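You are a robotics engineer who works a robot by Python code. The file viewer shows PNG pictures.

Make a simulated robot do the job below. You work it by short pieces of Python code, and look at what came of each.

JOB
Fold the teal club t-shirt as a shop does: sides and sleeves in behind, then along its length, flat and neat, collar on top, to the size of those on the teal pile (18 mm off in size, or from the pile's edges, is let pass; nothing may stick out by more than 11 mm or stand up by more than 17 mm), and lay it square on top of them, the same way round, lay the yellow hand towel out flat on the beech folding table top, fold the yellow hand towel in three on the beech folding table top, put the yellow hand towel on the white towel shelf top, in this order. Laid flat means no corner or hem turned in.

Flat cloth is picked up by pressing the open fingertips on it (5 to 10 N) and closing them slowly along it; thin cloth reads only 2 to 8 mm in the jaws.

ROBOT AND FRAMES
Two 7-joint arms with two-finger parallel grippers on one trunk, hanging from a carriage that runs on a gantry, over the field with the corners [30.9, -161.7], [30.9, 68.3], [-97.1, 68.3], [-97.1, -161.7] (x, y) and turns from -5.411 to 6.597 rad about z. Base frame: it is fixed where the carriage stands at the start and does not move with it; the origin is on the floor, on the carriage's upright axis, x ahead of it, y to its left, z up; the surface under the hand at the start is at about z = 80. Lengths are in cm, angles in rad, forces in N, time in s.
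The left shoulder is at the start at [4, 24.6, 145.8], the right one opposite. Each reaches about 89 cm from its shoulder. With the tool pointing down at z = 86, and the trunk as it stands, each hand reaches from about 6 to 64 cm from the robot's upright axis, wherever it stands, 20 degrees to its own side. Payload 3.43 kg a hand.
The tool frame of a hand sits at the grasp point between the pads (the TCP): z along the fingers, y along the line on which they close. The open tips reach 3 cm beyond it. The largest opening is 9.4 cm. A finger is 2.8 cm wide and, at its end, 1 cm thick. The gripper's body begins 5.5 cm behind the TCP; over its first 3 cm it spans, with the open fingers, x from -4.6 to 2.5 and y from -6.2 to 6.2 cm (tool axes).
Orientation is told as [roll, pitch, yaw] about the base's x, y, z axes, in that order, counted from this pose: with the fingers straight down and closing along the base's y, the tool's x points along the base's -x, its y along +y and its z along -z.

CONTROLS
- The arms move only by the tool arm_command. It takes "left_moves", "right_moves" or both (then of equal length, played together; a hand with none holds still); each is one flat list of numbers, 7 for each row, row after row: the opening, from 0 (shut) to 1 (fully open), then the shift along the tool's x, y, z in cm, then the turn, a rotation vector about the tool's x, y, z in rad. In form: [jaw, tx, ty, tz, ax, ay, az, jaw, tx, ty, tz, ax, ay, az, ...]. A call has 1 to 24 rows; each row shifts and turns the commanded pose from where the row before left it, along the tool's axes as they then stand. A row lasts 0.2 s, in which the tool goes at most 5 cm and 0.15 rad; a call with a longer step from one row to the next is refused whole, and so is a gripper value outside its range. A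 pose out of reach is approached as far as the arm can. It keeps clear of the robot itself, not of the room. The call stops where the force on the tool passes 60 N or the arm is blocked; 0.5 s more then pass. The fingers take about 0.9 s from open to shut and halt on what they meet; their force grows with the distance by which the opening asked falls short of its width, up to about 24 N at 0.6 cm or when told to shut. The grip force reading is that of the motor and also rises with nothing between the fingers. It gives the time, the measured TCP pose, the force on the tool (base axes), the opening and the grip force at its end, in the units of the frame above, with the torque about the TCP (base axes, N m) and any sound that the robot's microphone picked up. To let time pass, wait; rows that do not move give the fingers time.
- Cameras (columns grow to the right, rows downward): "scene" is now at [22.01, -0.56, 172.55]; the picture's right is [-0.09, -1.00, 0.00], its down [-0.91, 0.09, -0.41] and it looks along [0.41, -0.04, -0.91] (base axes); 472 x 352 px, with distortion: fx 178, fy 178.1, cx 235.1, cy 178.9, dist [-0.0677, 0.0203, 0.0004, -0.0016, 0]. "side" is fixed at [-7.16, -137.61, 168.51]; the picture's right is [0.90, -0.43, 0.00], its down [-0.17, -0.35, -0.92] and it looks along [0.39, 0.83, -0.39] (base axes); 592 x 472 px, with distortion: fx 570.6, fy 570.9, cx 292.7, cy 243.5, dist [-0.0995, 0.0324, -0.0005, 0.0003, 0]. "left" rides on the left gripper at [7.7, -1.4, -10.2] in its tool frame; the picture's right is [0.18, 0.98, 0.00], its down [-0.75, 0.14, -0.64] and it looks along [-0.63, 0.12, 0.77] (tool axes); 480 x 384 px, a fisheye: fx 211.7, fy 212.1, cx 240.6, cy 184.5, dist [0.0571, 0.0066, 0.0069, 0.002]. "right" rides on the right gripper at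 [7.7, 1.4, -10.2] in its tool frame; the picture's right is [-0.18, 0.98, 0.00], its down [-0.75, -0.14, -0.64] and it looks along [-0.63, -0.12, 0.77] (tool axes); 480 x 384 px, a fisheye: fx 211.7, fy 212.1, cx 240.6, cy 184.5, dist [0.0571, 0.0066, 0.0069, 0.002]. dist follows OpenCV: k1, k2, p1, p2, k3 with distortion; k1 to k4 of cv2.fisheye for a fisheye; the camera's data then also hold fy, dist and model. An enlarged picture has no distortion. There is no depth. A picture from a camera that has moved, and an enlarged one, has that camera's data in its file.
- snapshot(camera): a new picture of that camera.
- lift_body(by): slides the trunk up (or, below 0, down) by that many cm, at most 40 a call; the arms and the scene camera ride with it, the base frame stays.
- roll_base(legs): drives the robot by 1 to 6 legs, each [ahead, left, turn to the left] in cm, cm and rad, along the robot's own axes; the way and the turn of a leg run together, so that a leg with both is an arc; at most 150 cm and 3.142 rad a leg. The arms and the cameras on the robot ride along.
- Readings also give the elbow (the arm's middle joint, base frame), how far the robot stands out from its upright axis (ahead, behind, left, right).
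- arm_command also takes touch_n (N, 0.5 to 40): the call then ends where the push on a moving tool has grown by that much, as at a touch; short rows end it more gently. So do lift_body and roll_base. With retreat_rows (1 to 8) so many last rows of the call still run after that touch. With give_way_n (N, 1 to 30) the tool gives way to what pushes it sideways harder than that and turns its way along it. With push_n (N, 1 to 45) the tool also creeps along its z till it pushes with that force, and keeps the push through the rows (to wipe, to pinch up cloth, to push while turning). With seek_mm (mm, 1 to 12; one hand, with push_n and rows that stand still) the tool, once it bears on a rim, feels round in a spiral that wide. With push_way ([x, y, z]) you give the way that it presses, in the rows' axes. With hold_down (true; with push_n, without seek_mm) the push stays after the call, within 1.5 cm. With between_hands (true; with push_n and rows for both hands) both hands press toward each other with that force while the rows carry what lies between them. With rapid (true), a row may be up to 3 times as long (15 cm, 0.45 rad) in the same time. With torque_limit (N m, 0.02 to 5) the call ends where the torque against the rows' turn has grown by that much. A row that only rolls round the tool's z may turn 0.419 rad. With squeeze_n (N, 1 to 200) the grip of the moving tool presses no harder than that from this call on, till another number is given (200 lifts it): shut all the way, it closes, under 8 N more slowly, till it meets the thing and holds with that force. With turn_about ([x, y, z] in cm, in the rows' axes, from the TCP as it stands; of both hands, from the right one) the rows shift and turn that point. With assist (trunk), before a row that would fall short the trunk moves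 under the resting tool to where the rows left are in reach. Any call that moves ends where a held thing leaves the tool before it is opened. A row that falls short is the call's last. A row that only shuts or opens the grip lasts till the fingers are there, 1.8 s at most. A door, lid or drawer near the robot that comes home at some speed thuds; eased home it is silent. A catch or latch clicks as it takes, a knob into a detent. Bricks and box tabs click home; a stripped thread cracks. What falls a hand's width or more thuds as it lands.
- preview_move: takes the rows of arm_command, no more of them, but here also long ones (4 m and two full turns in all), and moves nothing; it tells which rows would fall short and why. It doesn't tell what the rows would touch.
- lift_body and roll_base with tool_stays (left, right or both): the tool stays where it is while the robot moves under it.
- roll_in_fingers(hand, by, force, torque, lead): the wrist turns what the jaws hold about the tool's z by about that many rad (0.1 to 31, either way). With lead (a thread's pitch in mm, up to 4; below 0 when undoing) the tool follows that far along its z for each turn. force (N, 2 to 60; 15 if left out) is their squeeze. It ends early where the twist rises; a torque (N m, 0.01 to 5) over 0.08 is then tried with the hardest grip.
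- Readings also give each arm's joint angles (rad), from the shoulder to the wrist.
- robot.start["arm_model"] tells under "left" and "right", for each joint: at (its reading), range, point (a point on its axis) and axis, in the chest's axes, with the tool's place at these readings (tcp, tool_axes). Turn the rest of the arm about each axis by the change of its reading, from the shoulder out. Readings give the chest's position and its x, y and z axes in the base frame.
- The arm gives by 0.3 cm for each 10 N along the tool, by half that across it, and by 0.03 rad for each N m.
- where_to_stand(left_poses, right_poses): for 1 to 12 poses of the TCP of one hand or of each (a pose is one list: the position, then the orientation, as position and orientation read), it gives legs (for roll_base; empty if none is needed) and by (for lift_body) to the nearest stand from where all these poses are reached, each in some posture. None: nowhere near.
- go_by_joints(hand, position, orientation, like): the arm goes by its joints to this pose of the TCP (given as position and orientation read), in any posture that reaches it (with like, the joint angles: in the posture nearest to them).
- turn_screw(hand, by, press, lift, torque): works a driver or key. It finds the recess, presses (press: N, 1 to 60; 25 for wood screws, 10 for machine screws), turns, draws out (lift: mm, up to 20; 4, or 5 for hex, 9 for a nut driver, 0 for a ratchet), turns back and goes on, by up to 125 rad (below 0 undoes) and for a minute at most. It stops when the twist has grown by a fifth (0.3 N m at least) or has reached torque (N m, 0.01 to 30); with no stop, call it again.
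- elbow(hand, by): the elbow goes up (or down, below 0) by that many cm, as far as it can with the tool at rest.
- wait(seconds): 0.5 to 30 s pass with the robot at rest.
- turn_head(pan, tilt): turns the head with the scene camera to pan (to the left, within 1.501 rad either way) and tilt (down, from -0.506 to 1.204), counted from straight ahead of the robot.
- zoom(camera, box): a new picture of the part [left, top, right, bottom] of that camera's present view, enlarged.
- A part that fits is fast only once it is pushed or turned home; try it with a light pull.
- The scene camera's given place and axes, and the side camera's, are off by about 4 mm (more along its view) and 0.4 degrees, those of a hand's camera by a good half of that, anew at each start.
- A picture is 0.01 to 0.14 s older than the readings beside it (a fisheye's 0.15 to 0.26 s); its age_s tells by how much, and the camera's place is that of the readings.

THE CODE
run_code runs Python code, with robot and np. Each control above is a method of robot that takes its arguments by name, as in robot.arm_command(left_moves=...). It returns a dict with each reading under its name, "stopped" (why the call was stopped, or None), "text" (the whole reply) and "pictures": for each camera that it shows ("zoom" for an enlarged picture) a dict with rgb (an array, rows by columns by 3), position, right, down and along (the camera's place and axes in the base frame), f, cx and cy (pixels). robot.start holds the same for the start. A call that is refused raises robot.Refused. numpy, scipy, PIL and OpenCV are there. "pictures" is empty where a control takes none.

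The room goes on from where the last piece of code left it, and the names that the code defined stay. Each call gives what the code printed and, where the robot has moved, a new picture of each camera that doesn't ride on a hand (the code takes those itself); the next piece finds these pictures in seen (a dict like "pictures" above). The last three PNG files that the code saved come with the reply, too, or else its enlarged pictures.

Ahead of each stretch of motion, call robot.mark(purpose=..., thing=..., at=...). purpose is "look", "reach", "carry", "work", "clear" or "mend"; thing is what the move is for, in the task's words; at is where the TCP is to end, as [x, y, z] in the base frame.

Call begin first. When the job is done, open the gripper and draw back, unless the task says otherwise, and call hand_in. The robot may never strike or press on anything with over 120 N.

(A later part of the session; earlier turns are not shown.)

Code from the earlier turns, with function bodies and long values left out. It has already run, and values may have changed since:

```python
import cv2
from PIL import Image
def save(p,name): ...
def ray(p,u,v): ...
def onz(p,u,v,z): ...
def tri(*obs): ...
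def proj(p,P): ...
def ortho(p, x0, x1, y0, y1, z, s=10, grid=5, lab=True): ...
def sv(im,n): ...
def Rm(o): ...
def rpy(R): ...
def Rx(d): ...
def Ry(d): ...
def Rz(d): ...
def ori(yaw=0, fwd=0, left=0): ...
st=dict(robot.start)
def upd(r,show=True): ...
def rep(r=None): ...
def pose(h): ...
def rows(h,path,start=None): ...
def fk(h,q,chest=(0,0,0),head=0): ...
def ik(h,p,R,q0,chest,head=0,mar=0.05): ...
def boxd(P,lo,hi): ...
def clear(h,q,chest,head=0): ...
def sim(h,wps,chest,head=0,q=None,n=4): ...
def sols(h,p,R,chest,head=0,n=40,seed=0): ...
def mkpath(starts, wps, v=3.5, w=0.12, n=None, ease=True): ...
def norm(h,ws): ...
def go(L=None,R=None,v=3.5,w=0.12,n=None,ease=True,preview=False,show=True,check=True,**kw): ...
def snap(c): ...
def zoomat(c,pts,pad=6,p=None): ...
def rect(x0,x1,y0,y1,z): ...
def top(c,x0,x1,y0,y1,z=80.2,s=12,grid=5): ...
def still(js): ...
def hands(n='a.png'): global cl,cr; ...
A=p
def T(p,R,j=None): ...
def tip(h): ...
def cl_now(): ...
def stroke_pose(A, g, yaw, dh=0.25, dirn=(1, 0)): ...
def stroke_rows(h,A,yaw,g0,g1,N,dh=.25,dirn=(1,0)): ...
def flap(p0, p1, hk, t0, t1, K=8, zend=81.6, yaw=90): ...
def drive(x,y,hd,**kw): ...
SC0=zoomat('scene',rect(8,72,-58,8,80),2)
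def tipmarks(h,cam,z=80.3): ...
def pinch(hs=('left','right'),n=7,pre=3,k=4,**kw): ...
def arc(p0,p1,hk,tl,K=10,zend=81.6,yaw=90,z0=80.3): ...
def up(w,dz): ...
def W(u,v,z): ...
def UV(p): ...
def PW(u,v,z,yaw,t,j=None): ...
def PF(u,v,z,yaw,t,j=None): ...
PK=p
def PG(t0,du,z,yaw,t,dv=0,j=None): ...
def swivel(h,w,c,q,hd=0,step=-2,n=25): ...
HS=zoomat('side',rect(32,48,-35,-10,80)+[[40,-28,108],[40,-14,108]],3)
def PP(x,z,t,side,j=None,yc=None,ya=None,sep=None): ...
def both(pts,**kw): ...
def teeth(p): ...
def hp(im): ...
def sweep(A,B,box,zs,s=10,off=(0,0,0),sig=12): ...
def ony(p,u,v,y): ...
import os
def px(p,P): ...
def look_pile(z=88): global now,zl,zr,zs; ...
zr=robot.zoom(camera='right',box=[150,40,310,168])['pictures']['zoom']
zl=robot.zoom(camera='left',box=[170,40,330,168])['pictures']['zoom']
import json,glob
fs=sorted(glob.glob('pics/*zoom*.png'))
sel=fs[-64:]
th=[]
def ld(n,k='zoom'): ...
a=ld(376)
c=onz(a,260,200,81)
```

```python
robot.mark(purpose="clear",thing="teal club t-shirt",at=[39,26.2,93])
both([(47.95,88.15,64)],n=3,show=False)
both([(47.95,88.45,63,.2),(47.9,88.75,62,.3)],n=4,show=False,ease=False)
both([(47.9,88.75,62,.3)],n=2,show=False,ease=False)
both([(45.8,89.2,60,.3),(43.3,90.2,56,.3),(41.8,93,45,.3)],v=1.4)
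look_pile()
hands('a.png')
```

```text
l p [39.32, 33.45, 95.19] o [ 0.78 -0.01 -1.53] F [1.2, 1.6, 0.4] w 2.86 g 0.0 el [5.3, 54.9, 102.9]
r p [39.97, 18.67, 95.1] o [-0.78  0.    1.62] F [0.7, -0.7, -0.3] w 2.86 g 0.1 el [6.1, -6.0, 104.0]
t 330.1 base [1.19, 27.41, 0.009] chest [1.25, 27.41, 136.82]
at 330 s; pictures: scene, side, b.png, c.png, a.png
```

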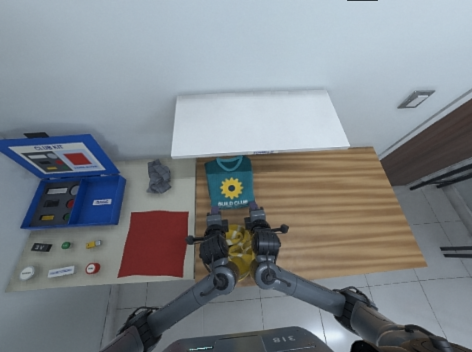

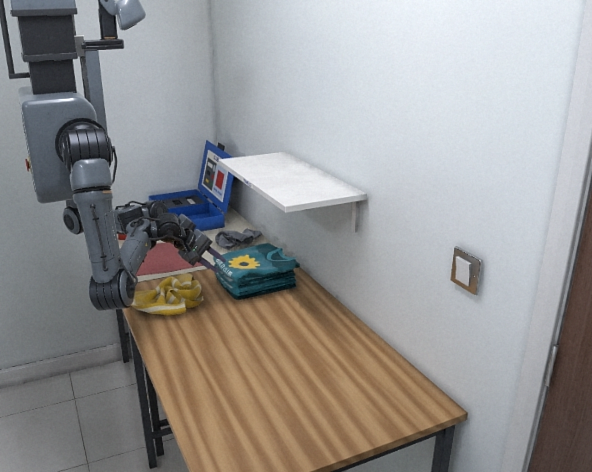

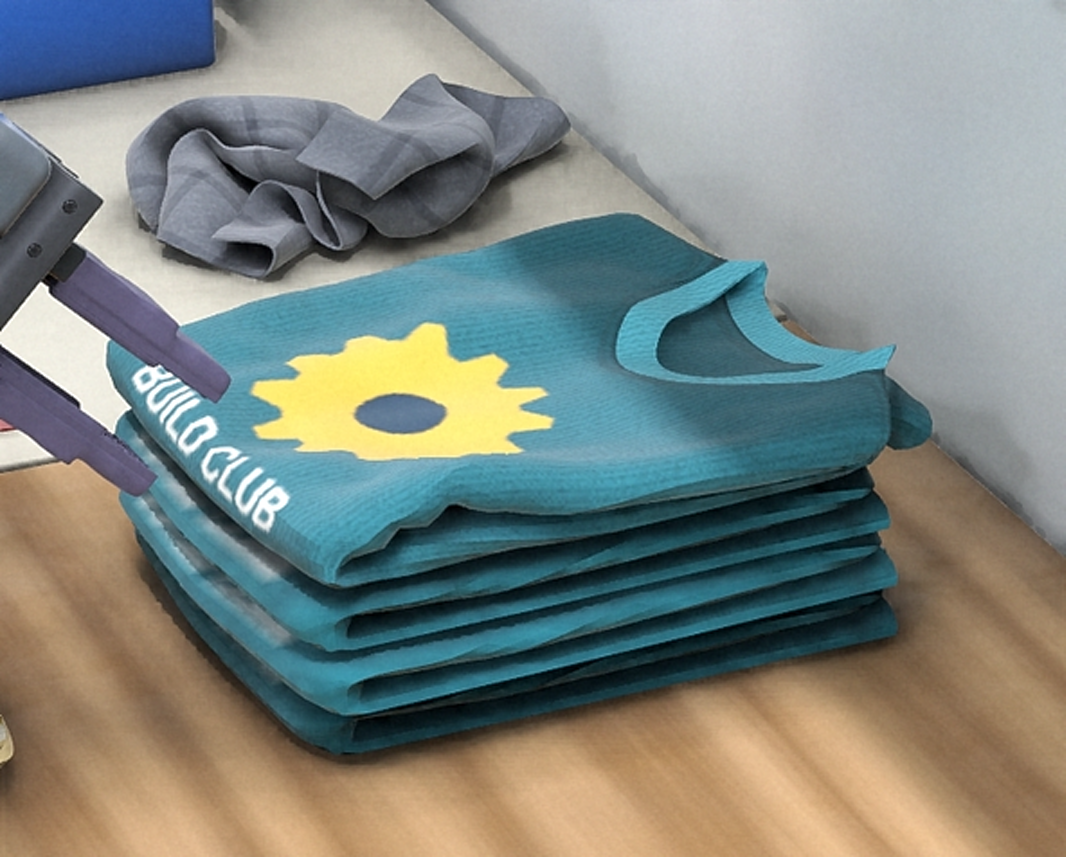

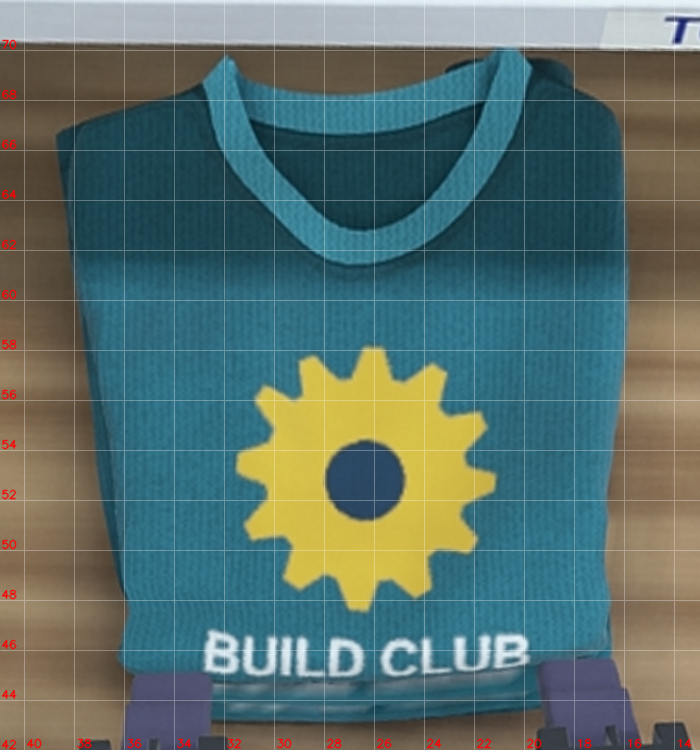

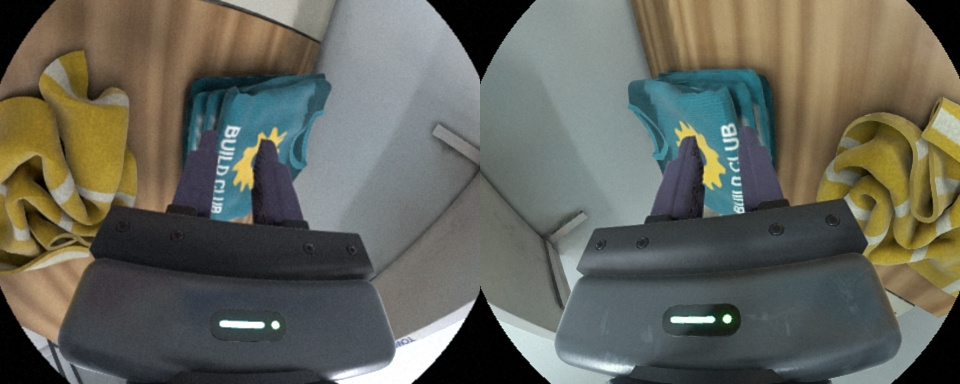

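```python
YC=26.6
def PS(x,z,t,side,off,j=None): return PP(x,z,t,side,j,sep=2*off)
wl=[PS(47,91,38,1,12.5,.3),PS(55,88,22,1,14,.3),PS(63.3,86.9,6,1,14,.3)]
wr=[PS(47,91,38,-1,12.5,.3),PS(55,88,22,-1,14,.3),PS(63.3,86.9,6,-1,14,.3)]
for h,w,s in(('left',wl,1),('right',wr,-1)):
    sim(h,w+[PS(63.3,86.6,6,s,10.5,.3)],st['chest position'],st['robot x, y, heading'][2],n=6)
go(L=wl,R=wr,preview=True);
print([ (j['range']) for j in robot.start['arm_model']['left']['joints']] if 'joints' in robot.start['arm_model']['left'] else robot.start['arm_model']['left'].keys())
```

```text
l [44.6 39.  93.4] err 0.0/0.0 q [ 0.01  0.28 -0.86  1.98  1.03 -1.18 -1.69] el [  7.  59. 104.] clr shelf,wall,table [14.  29.  13.4]
l [53.3 40.8 90.8] err 0.0/0.0 q [ 0.15  0.06 -0.45  1.67  0.45 -1.43 -1.53] el [ 13.  53. 104.] clr shelf,wall,table [ 5.  17.9 12.9]
l [62.4 41.2 89.9] err 0.0/0.0 q [ 0.54 -0.1  -0.21  1.09  0.12 -1.54 -1.42] el [ 25.  48. 109.] clr shelf,wall,table [ 3.4  6.3 13.1]
l [62.5 37.7 89.6] err 0.0/0.0 q [ 0.57 -0.12 -0.25  1.03 -0.03 -1.51 -1.23] el [ 26.  47. 110.] clr shelf,wall,table [ 3.5  6.2 13.3]
r [45.7 14.  93.4] err 0.0/0.0 q [-0.07  0.37 -0.68  2.04  0.54 -1.19 -1.37] el [  6.  -8. 104.] clr shelf,wall,table [13.6 28.  13.4]
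r [54.5 12.9 90.8] err 0.0/0.0 q [ 0.14  0.06 -0.3   1.67  0.02 -1.42 -1.32] el [ 13.   2. 104.] clr shelf,wall,table [ 4.5 16.7 12.9]
r [63.6 13.3 89.9] err 0.0/0.0 q [ 0.57 -0.07 -0.15  1.05 -0.17 -1.52 -1.27] el [ 26.   6. 110.] clr shelf,wall,table [ 3.4  5.2 13.1]
r [63.4 16.8 89.6] err 0.0/0.0 q [ 0.6  -0.09 -0.2   1.   -0.27 -1.49 -1.11] el [ 27.   7. 111.] clr shelf,wall,table [ 3.5  5.2 13.3]
PREVIEW 10 every row is in reach
dict_keys(['at', 'range', 'point', 'axis', 'slides', 'tcp', 'tool_axes'])
at 330 s; pictures: scene, side
```

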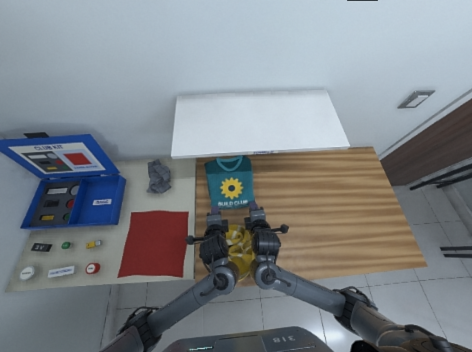

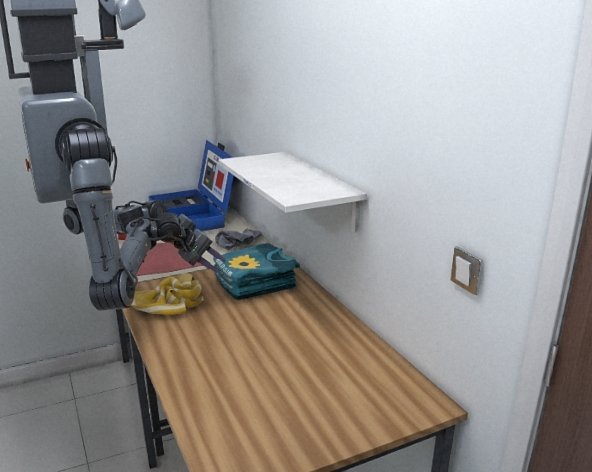

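```python
print([f for f in sorted(os.listdir('pics')) if 'left.png' in f][-8:])
fl=[f for f in sorted(os.listdir('pics')) if 'left.png' in f]
ims=[]
for f in fl[-6:]:
    d=ld(int(f[:3]),'left');print(f,d['position']);ims.append(d)
sv(np.vstack([np.hstack([d['rgb'] for d in ims[:3]]),np.hstack([d['rgb'] for d in ims[3:]])]),'a.png')
save(zoomat('side',rect(50,76,-11,0,105)+rect(50,76,-11,0,121),2),'b.png')
```

```text
['514_left.png', '540_left.png', '554_left.png', '557_left.png', '561_left.png', '568_left.png', '590_left.png', '622_left.png']
554_left.png [ 43.06  41.45 100.07]
557_left.png [43.57 41.51 99.89]
561_left.png [43.72 41.5  99.91]
568_left.png [ 54.39  42.19 105.66]
590_left.png [37.19 41.51 92.25]
622_left.png [ 30.9   40.81 101.48]
at 330 s; pictures: a.png, b.png
```

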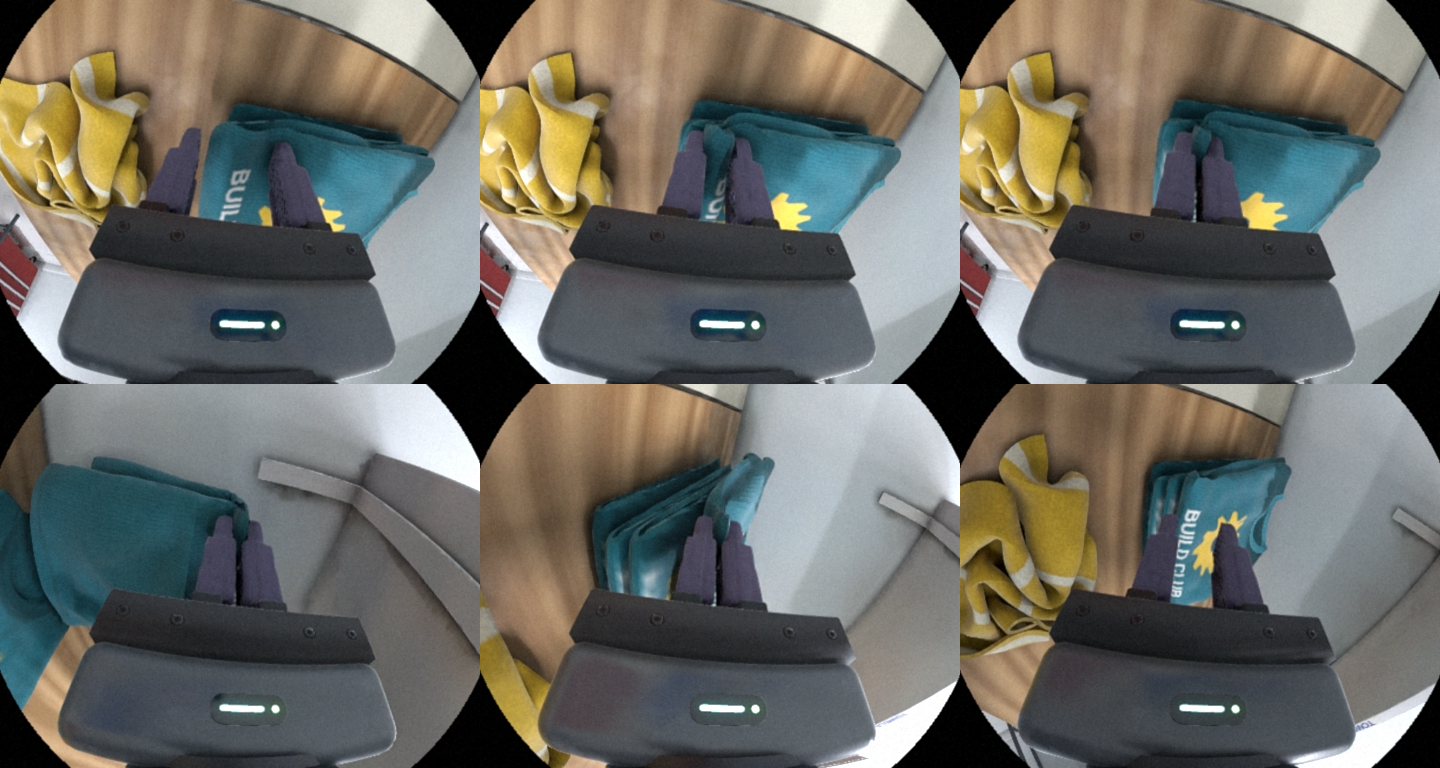

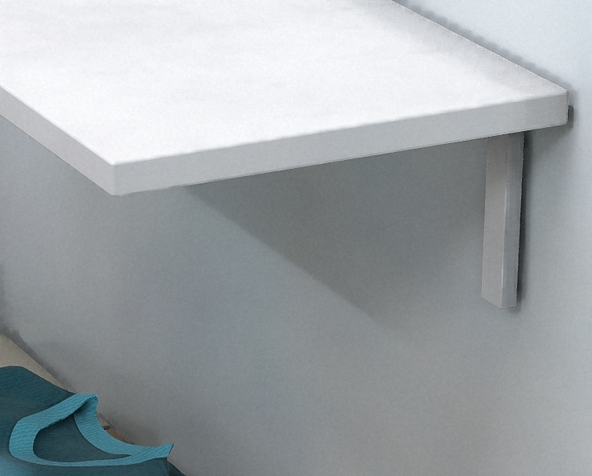

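```python
robot.mark(purpose="reach",thing="teal club t-shirt",at=[63,41.2,89.9])
go(L=wl,R=wr,v=2.8,w=.1,touch_n=None) if False else go(L=wl,R=wr,v=2.8,w=.1)
cl_now()
def hz(bl=(110,0,400,232),br=(80,0,370,232)):
    global zl,zr
    zl=robot.zoom(camera='left',box=list(bl))['pictures']['zoom'];zr=robot.zoom(camera='right',box=list(br))['pictures']['zoom']
    sv(np.hstack([zl['rgb'],zr['rgb']]),'a.png')
hz()
look_pile()
```

```text
l p [62.43, 41.32, 89.97] o [ 0.1   0.   -1.53] F [-0.4, 1.3, 0.3] w 2.86 g 0.0 el [25.4, 46.8, 110.1]
r p [63.66, 13.14, 89.87] o [-0.1   0.    1.61] F [1.3, -0.3, 0.0] w 2.86 g 0.1 el [26.1, 6.8, 109.9]
t 333.0 base [1.19, 27.41, 0.009] chest [1.25, 27.41, 136.78]
left clear shelf,wall,table (3.4, 6.3, 13.7) [0.56, -0.143, -0.234, 1.047, 0.482, -1.518, -1.752]
right clear shelf,wall,table (3.4, 5.2, 13.6) [0.562, -0.093, -0.166, 1.056, 0.122, -1.525, -1.532]
at 333 s; pictures: scene, side, a.png, b.png, c.png
```

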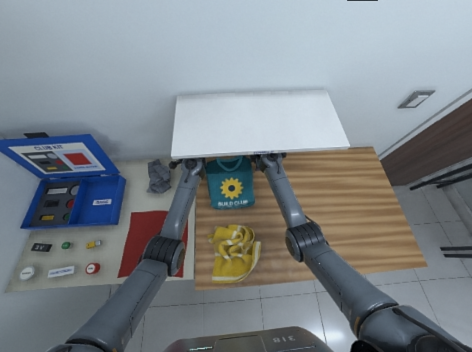

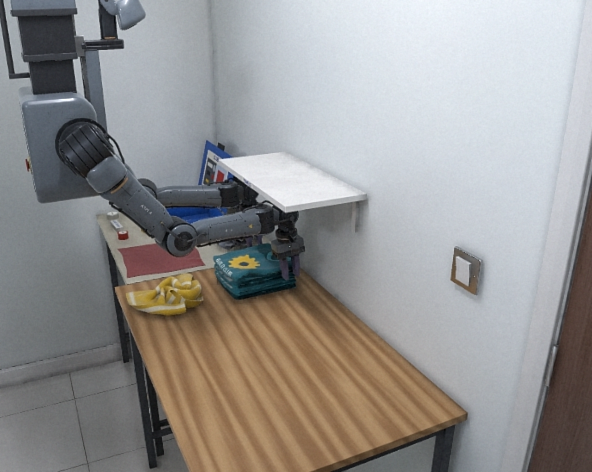

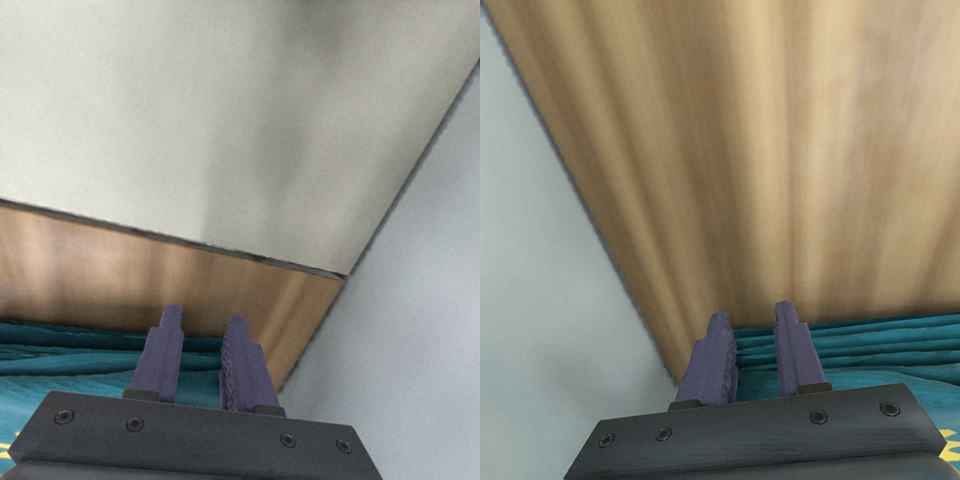

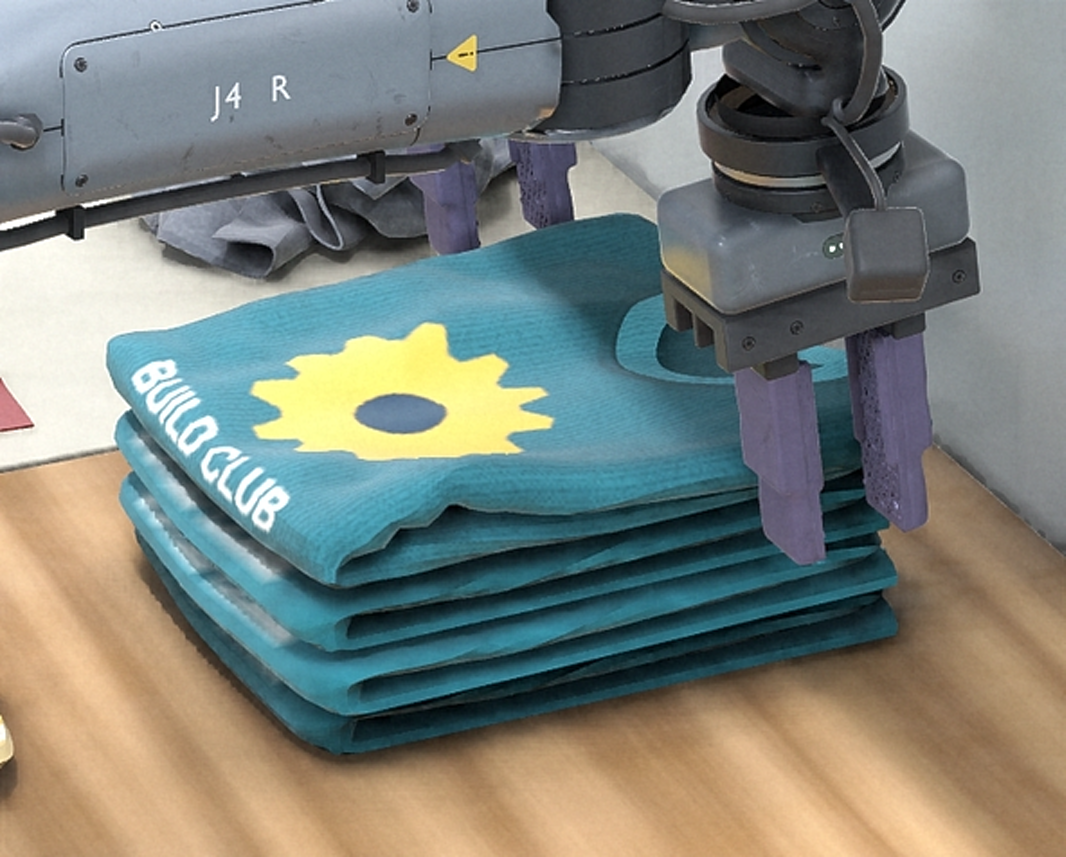

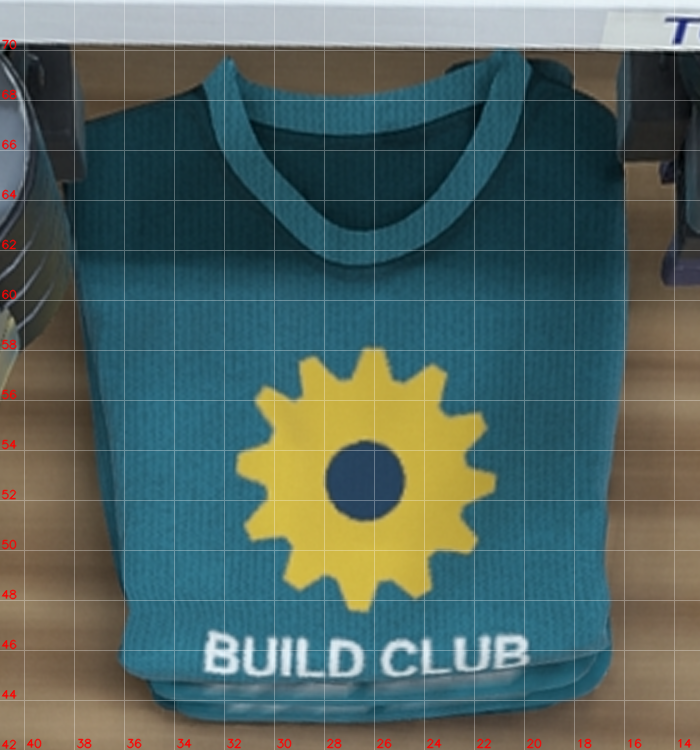

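```python
robot.mark(purpose="work",thing="teal club t-shirt",at=[62.8,37.8,89.6])
go(L=[PS(63.4,86.6,3,1,13.3,.3),PS(63.4,86.55,3,1,10.5,.3)],R=[PS(63.1,86.6,3,-1,13.3,.3),PS(63.1,86.55,3,-1,10.6,.3)],n=9,touch_n=8)
print(tip('left'),tip('right'))
hz()
look_pile()
```

```text
l p [62.84, 37.75, 89.55] o [ 0.06  0.01 -1.52] F [0.0, 3.0, 0.2] w 2.86 g 0.0 el [27.1, 44.9, 112.0]
r p [63.37, 16.68, 89.53] o [-0.06 -0.    1.61] F [0.6, -2.1, -0.1] w 2.86 g 0.1 el [27.0, 8.4, 111.0]
t 335.2 base [1.19, 27.41, 0.009] chest [1.26, 27.42, 136.78]
[63.01566424 37.77956685 86.55529336] [63.54610805 16.70242401 86.53525742]
at 337 s; pictures: scene, side, a.png, b.png, c.png
```

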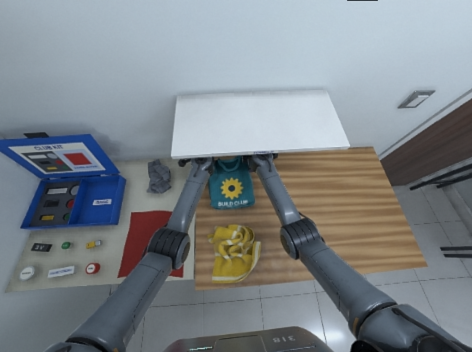

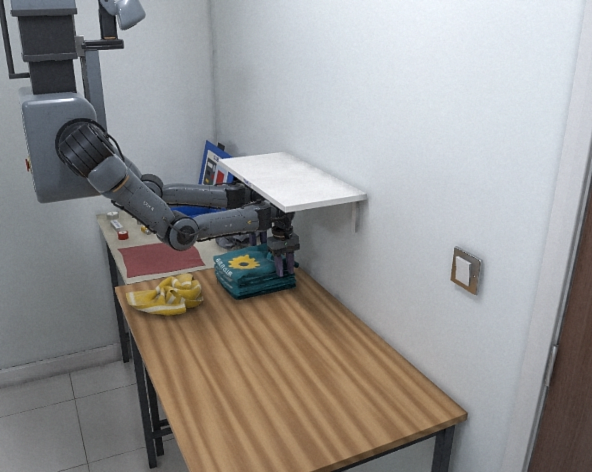

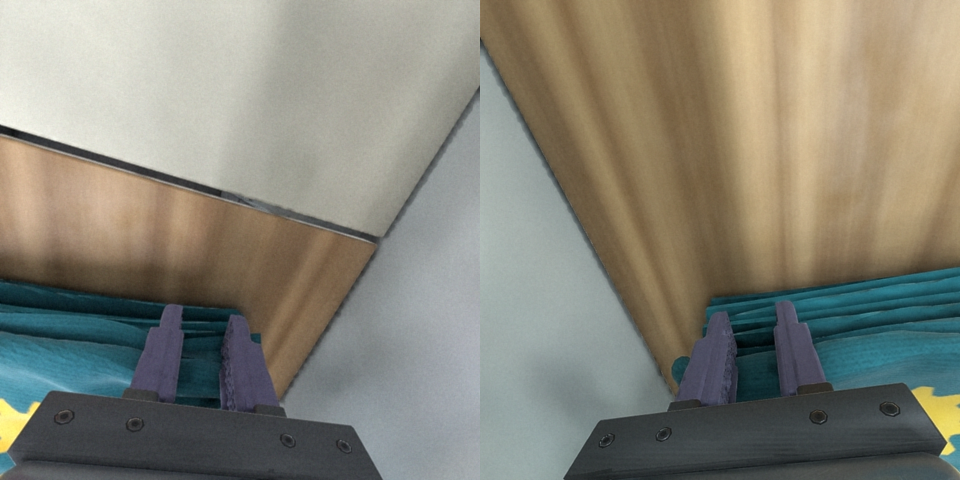

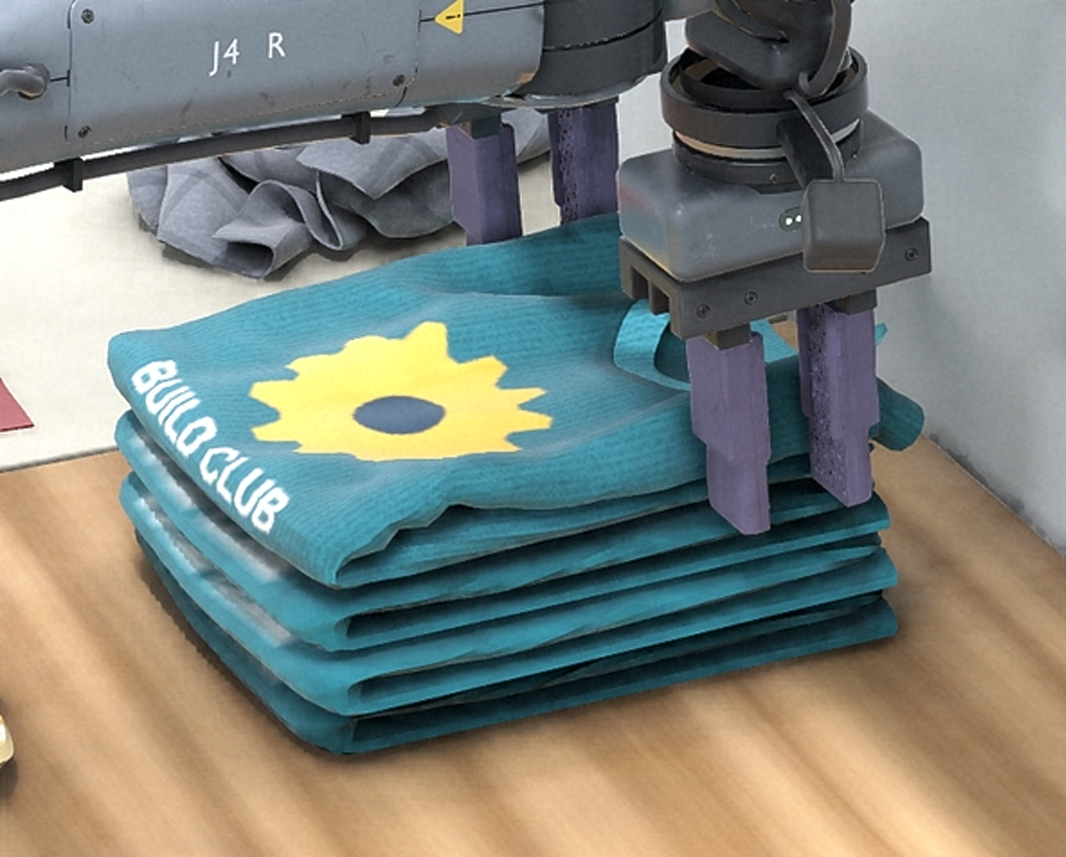

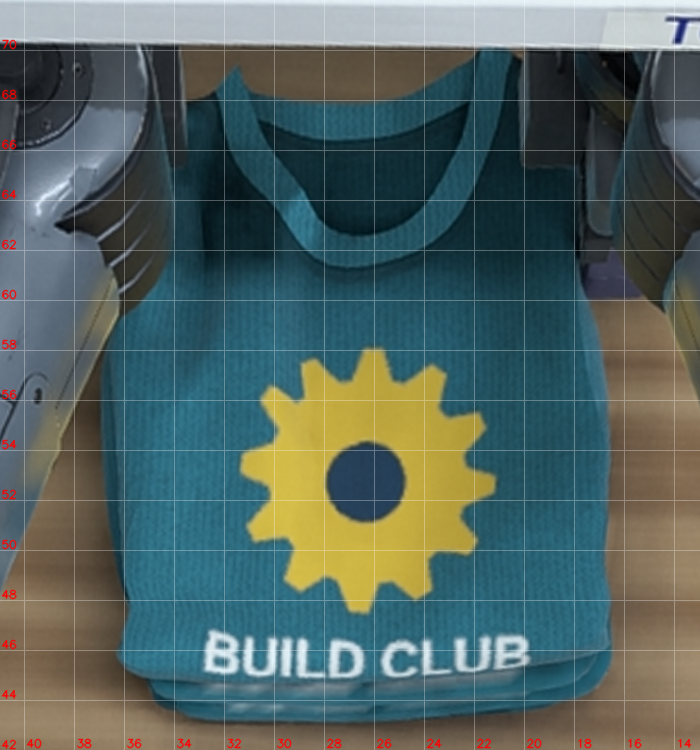

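```python
robot.mark(purpose="clear",thing="teal club t-shirt",at=[62.6,41.6,89.7])
go(L=[PS(63.4,86.7,3,1,14.3,.3)],R=[PS(63.1,86.7,3,-1,14.0,.3)],n=7)
robot.wait(seconds=1.0)
hz()
look_pile()
```

```text
l p [62.62, 41.57, 89.69] o [ 0.05 -0.   -1.52] F [-0.7, -1.0, 0.7] w 2.86 g 0.1 el [26.6, 46.5, 111.3]
r p [63.62, 13.19, 89.67] o [-0.05  0.    1.61] F [1.0, 0.2, -0.4] w 2.86 g 0.0 el [27.1, 6.9, 110.7]
t 339.1 base [1.19, 27.41, 0.009] chest [1.27, 27.41, 136.83]
at 340 s; pictures: scene, side, a.png, b.png, c.png
```

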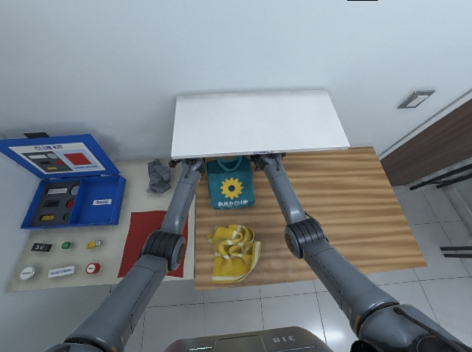

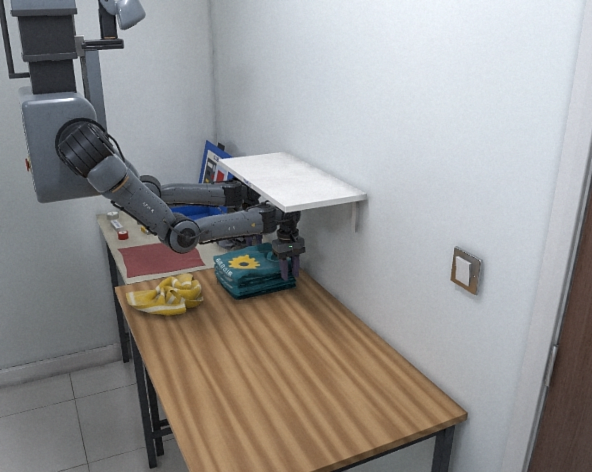

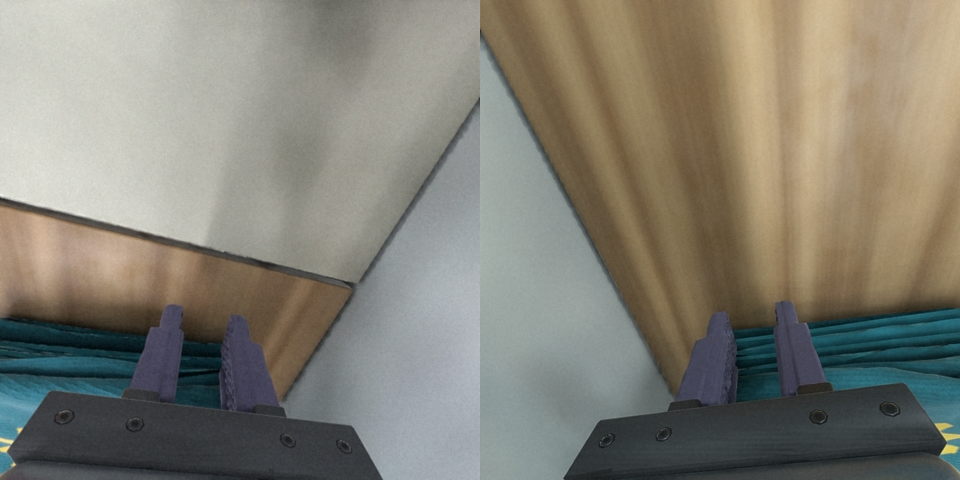

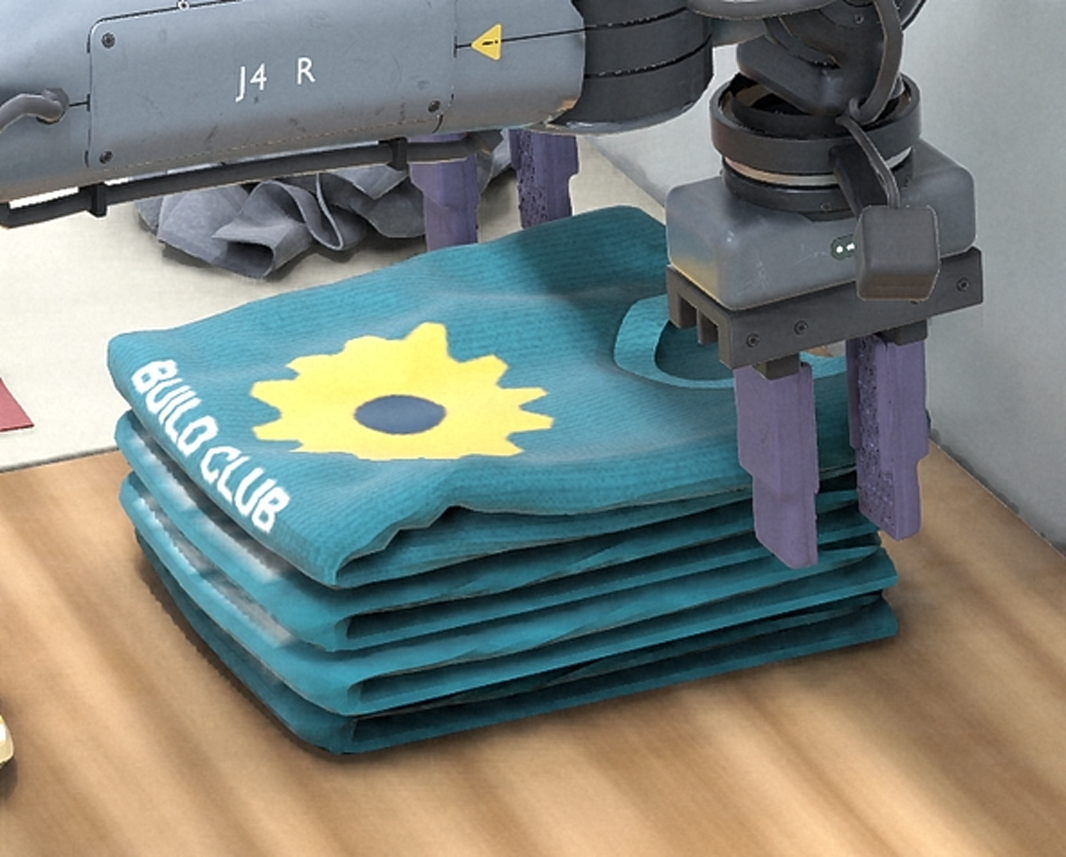

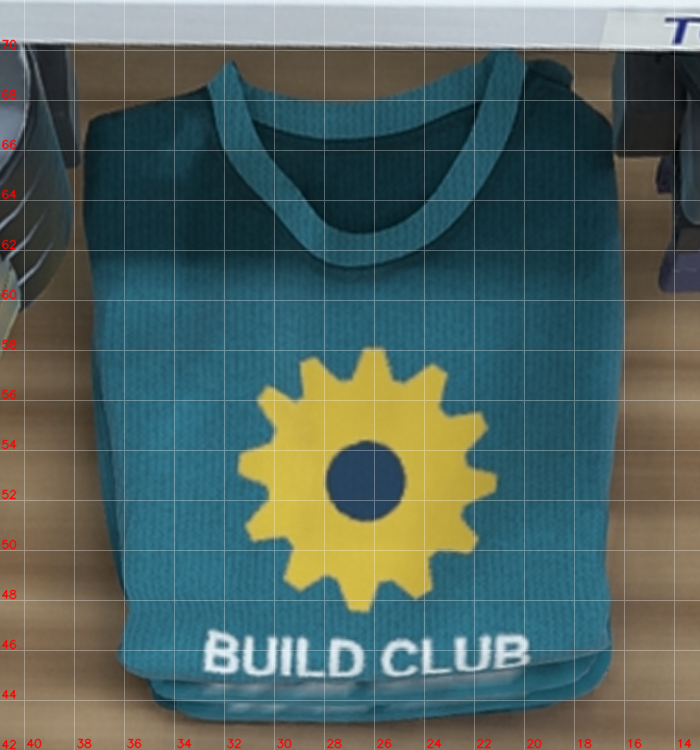

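```python
robot.mark(purpose="work",thing="teal club t-shirt",at=[62.2,18.0,89.7])
go(L=[PS(62.6,86.6,3,1,12.5,.3),PS(62.2,86.55,3,1,10.3,.3)],R=[PS(62,86.7,3,-1,12.8,.3),PS(61.6,86.7,3,-1,9.2,.3)],n=10,touch_n=8)
print(tip('left'),tip('right'))
hz()
look_pile()
```

```text
l p [61.59, 37.51, 89.59] o [ 0.05 -0.   -1.53] F [0.2, 2.4, 1.7] w 2.86 g 0.1 el [26.1, 44.9, 111.2]
r p [61.82, 18.04, 89.69] o [-0.05  0.    1.61] F [0.7, -1.7, 0.1] w 2.86 g 0.0 el [26.0, 8.6, 110.2]
t 343.0 base [1.19, 27.41, 0.009] chest [1.26, 27.41, 136.83]
[61.73706327 37.50985813 86.59360677] [61.96718375 18.03692406 86.69361426]
at 343 s; pictures: scene, side, a.png, b.png, c.png
```

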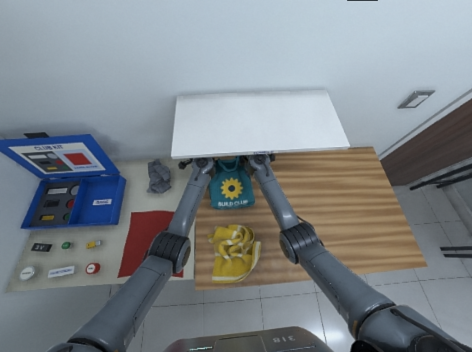

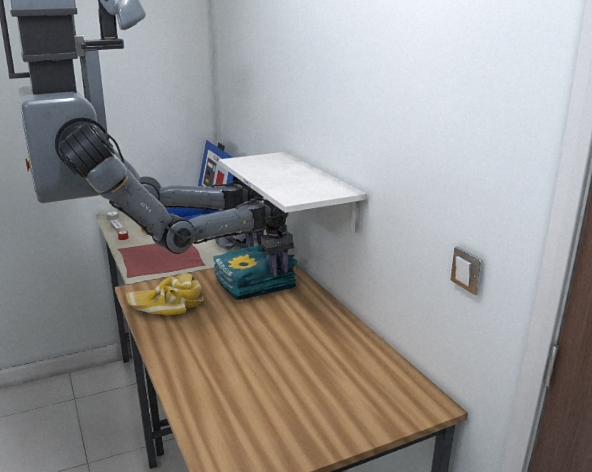

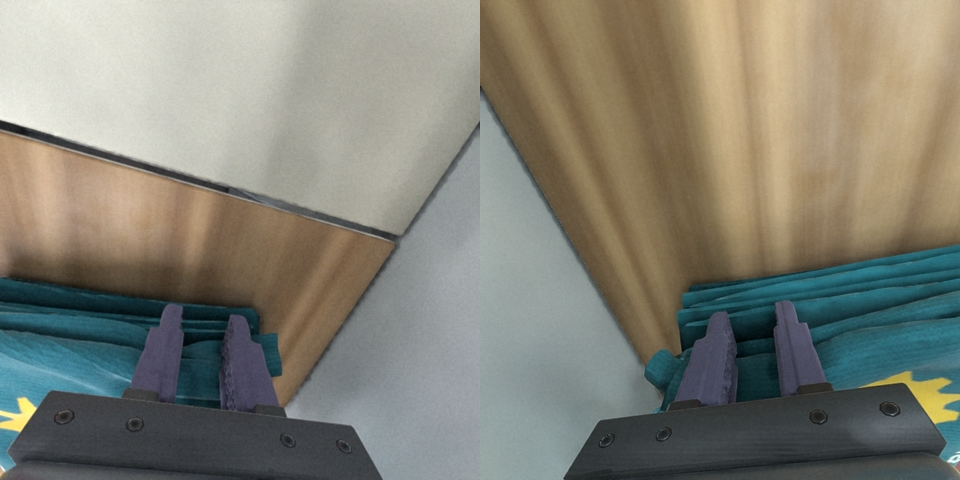

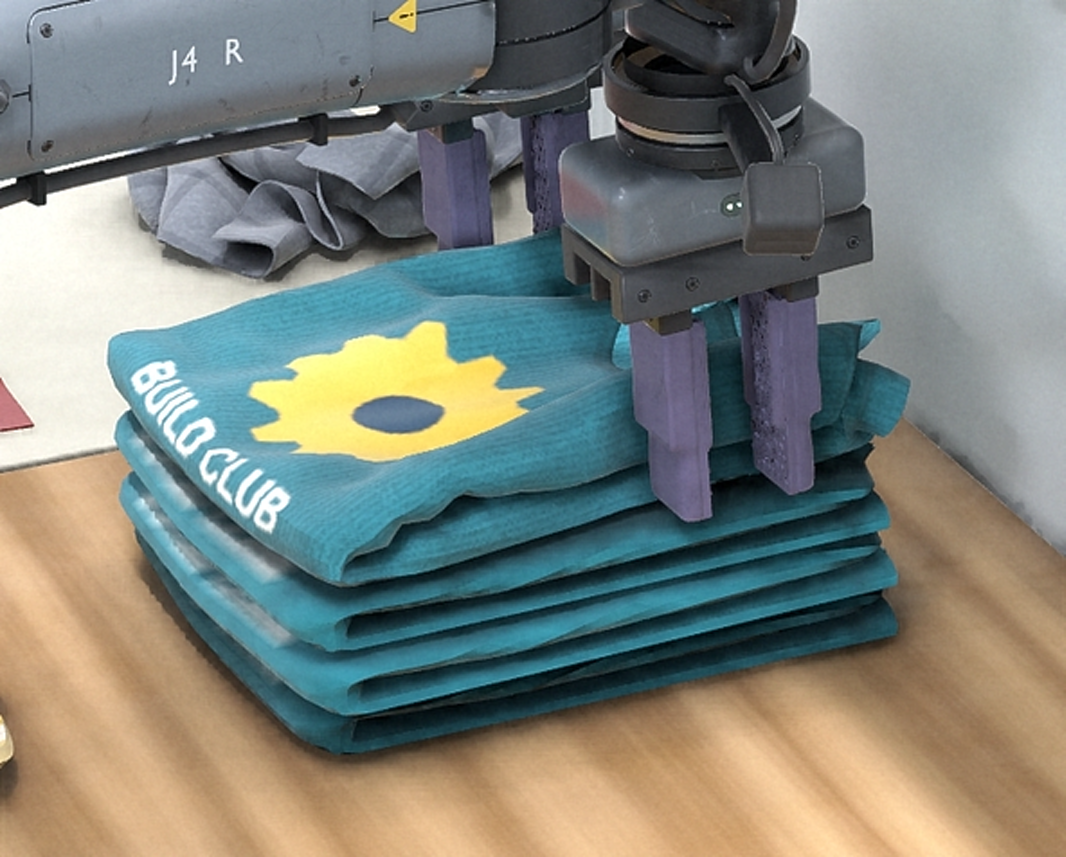

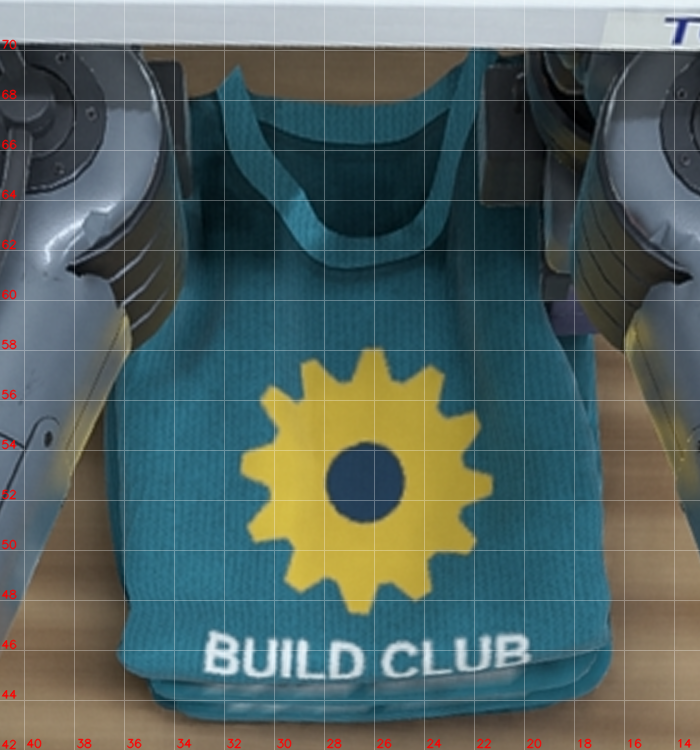

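```python
robot.mark(purpose="clear",thing="teal club t-shirt",at=[62.6,41.6,89.7])
go(L=[PS(62.4,86.7,3,1,14.3,.3)],R=[PS(61.8,86.8,3,-1,14.0,.3)],n=8)
robot.wait(seconds=0.8)
hz()
look_pile()
```

```text
l p [61.52, 41.49, 89.71] o [ 0.06 -0.   -1.53] F [-0.1, -0.6, 0.3] w 2.86 g 0.1 el [25.4, 46.9, 110.2]
r p [62.25, 13.26, 89.78] o [-0.05 -0.    1.62] F [0.0, 0.3, -0.2] w 2.86 g 0.0 el [25.7, 6.7, 109.6]
t 345.1 base [1.19, 27.41, 0.009] chest [1.26, 27.42, 136.83]
at 346 s; pictures: scene, side, a.png, b.png, c.png
```

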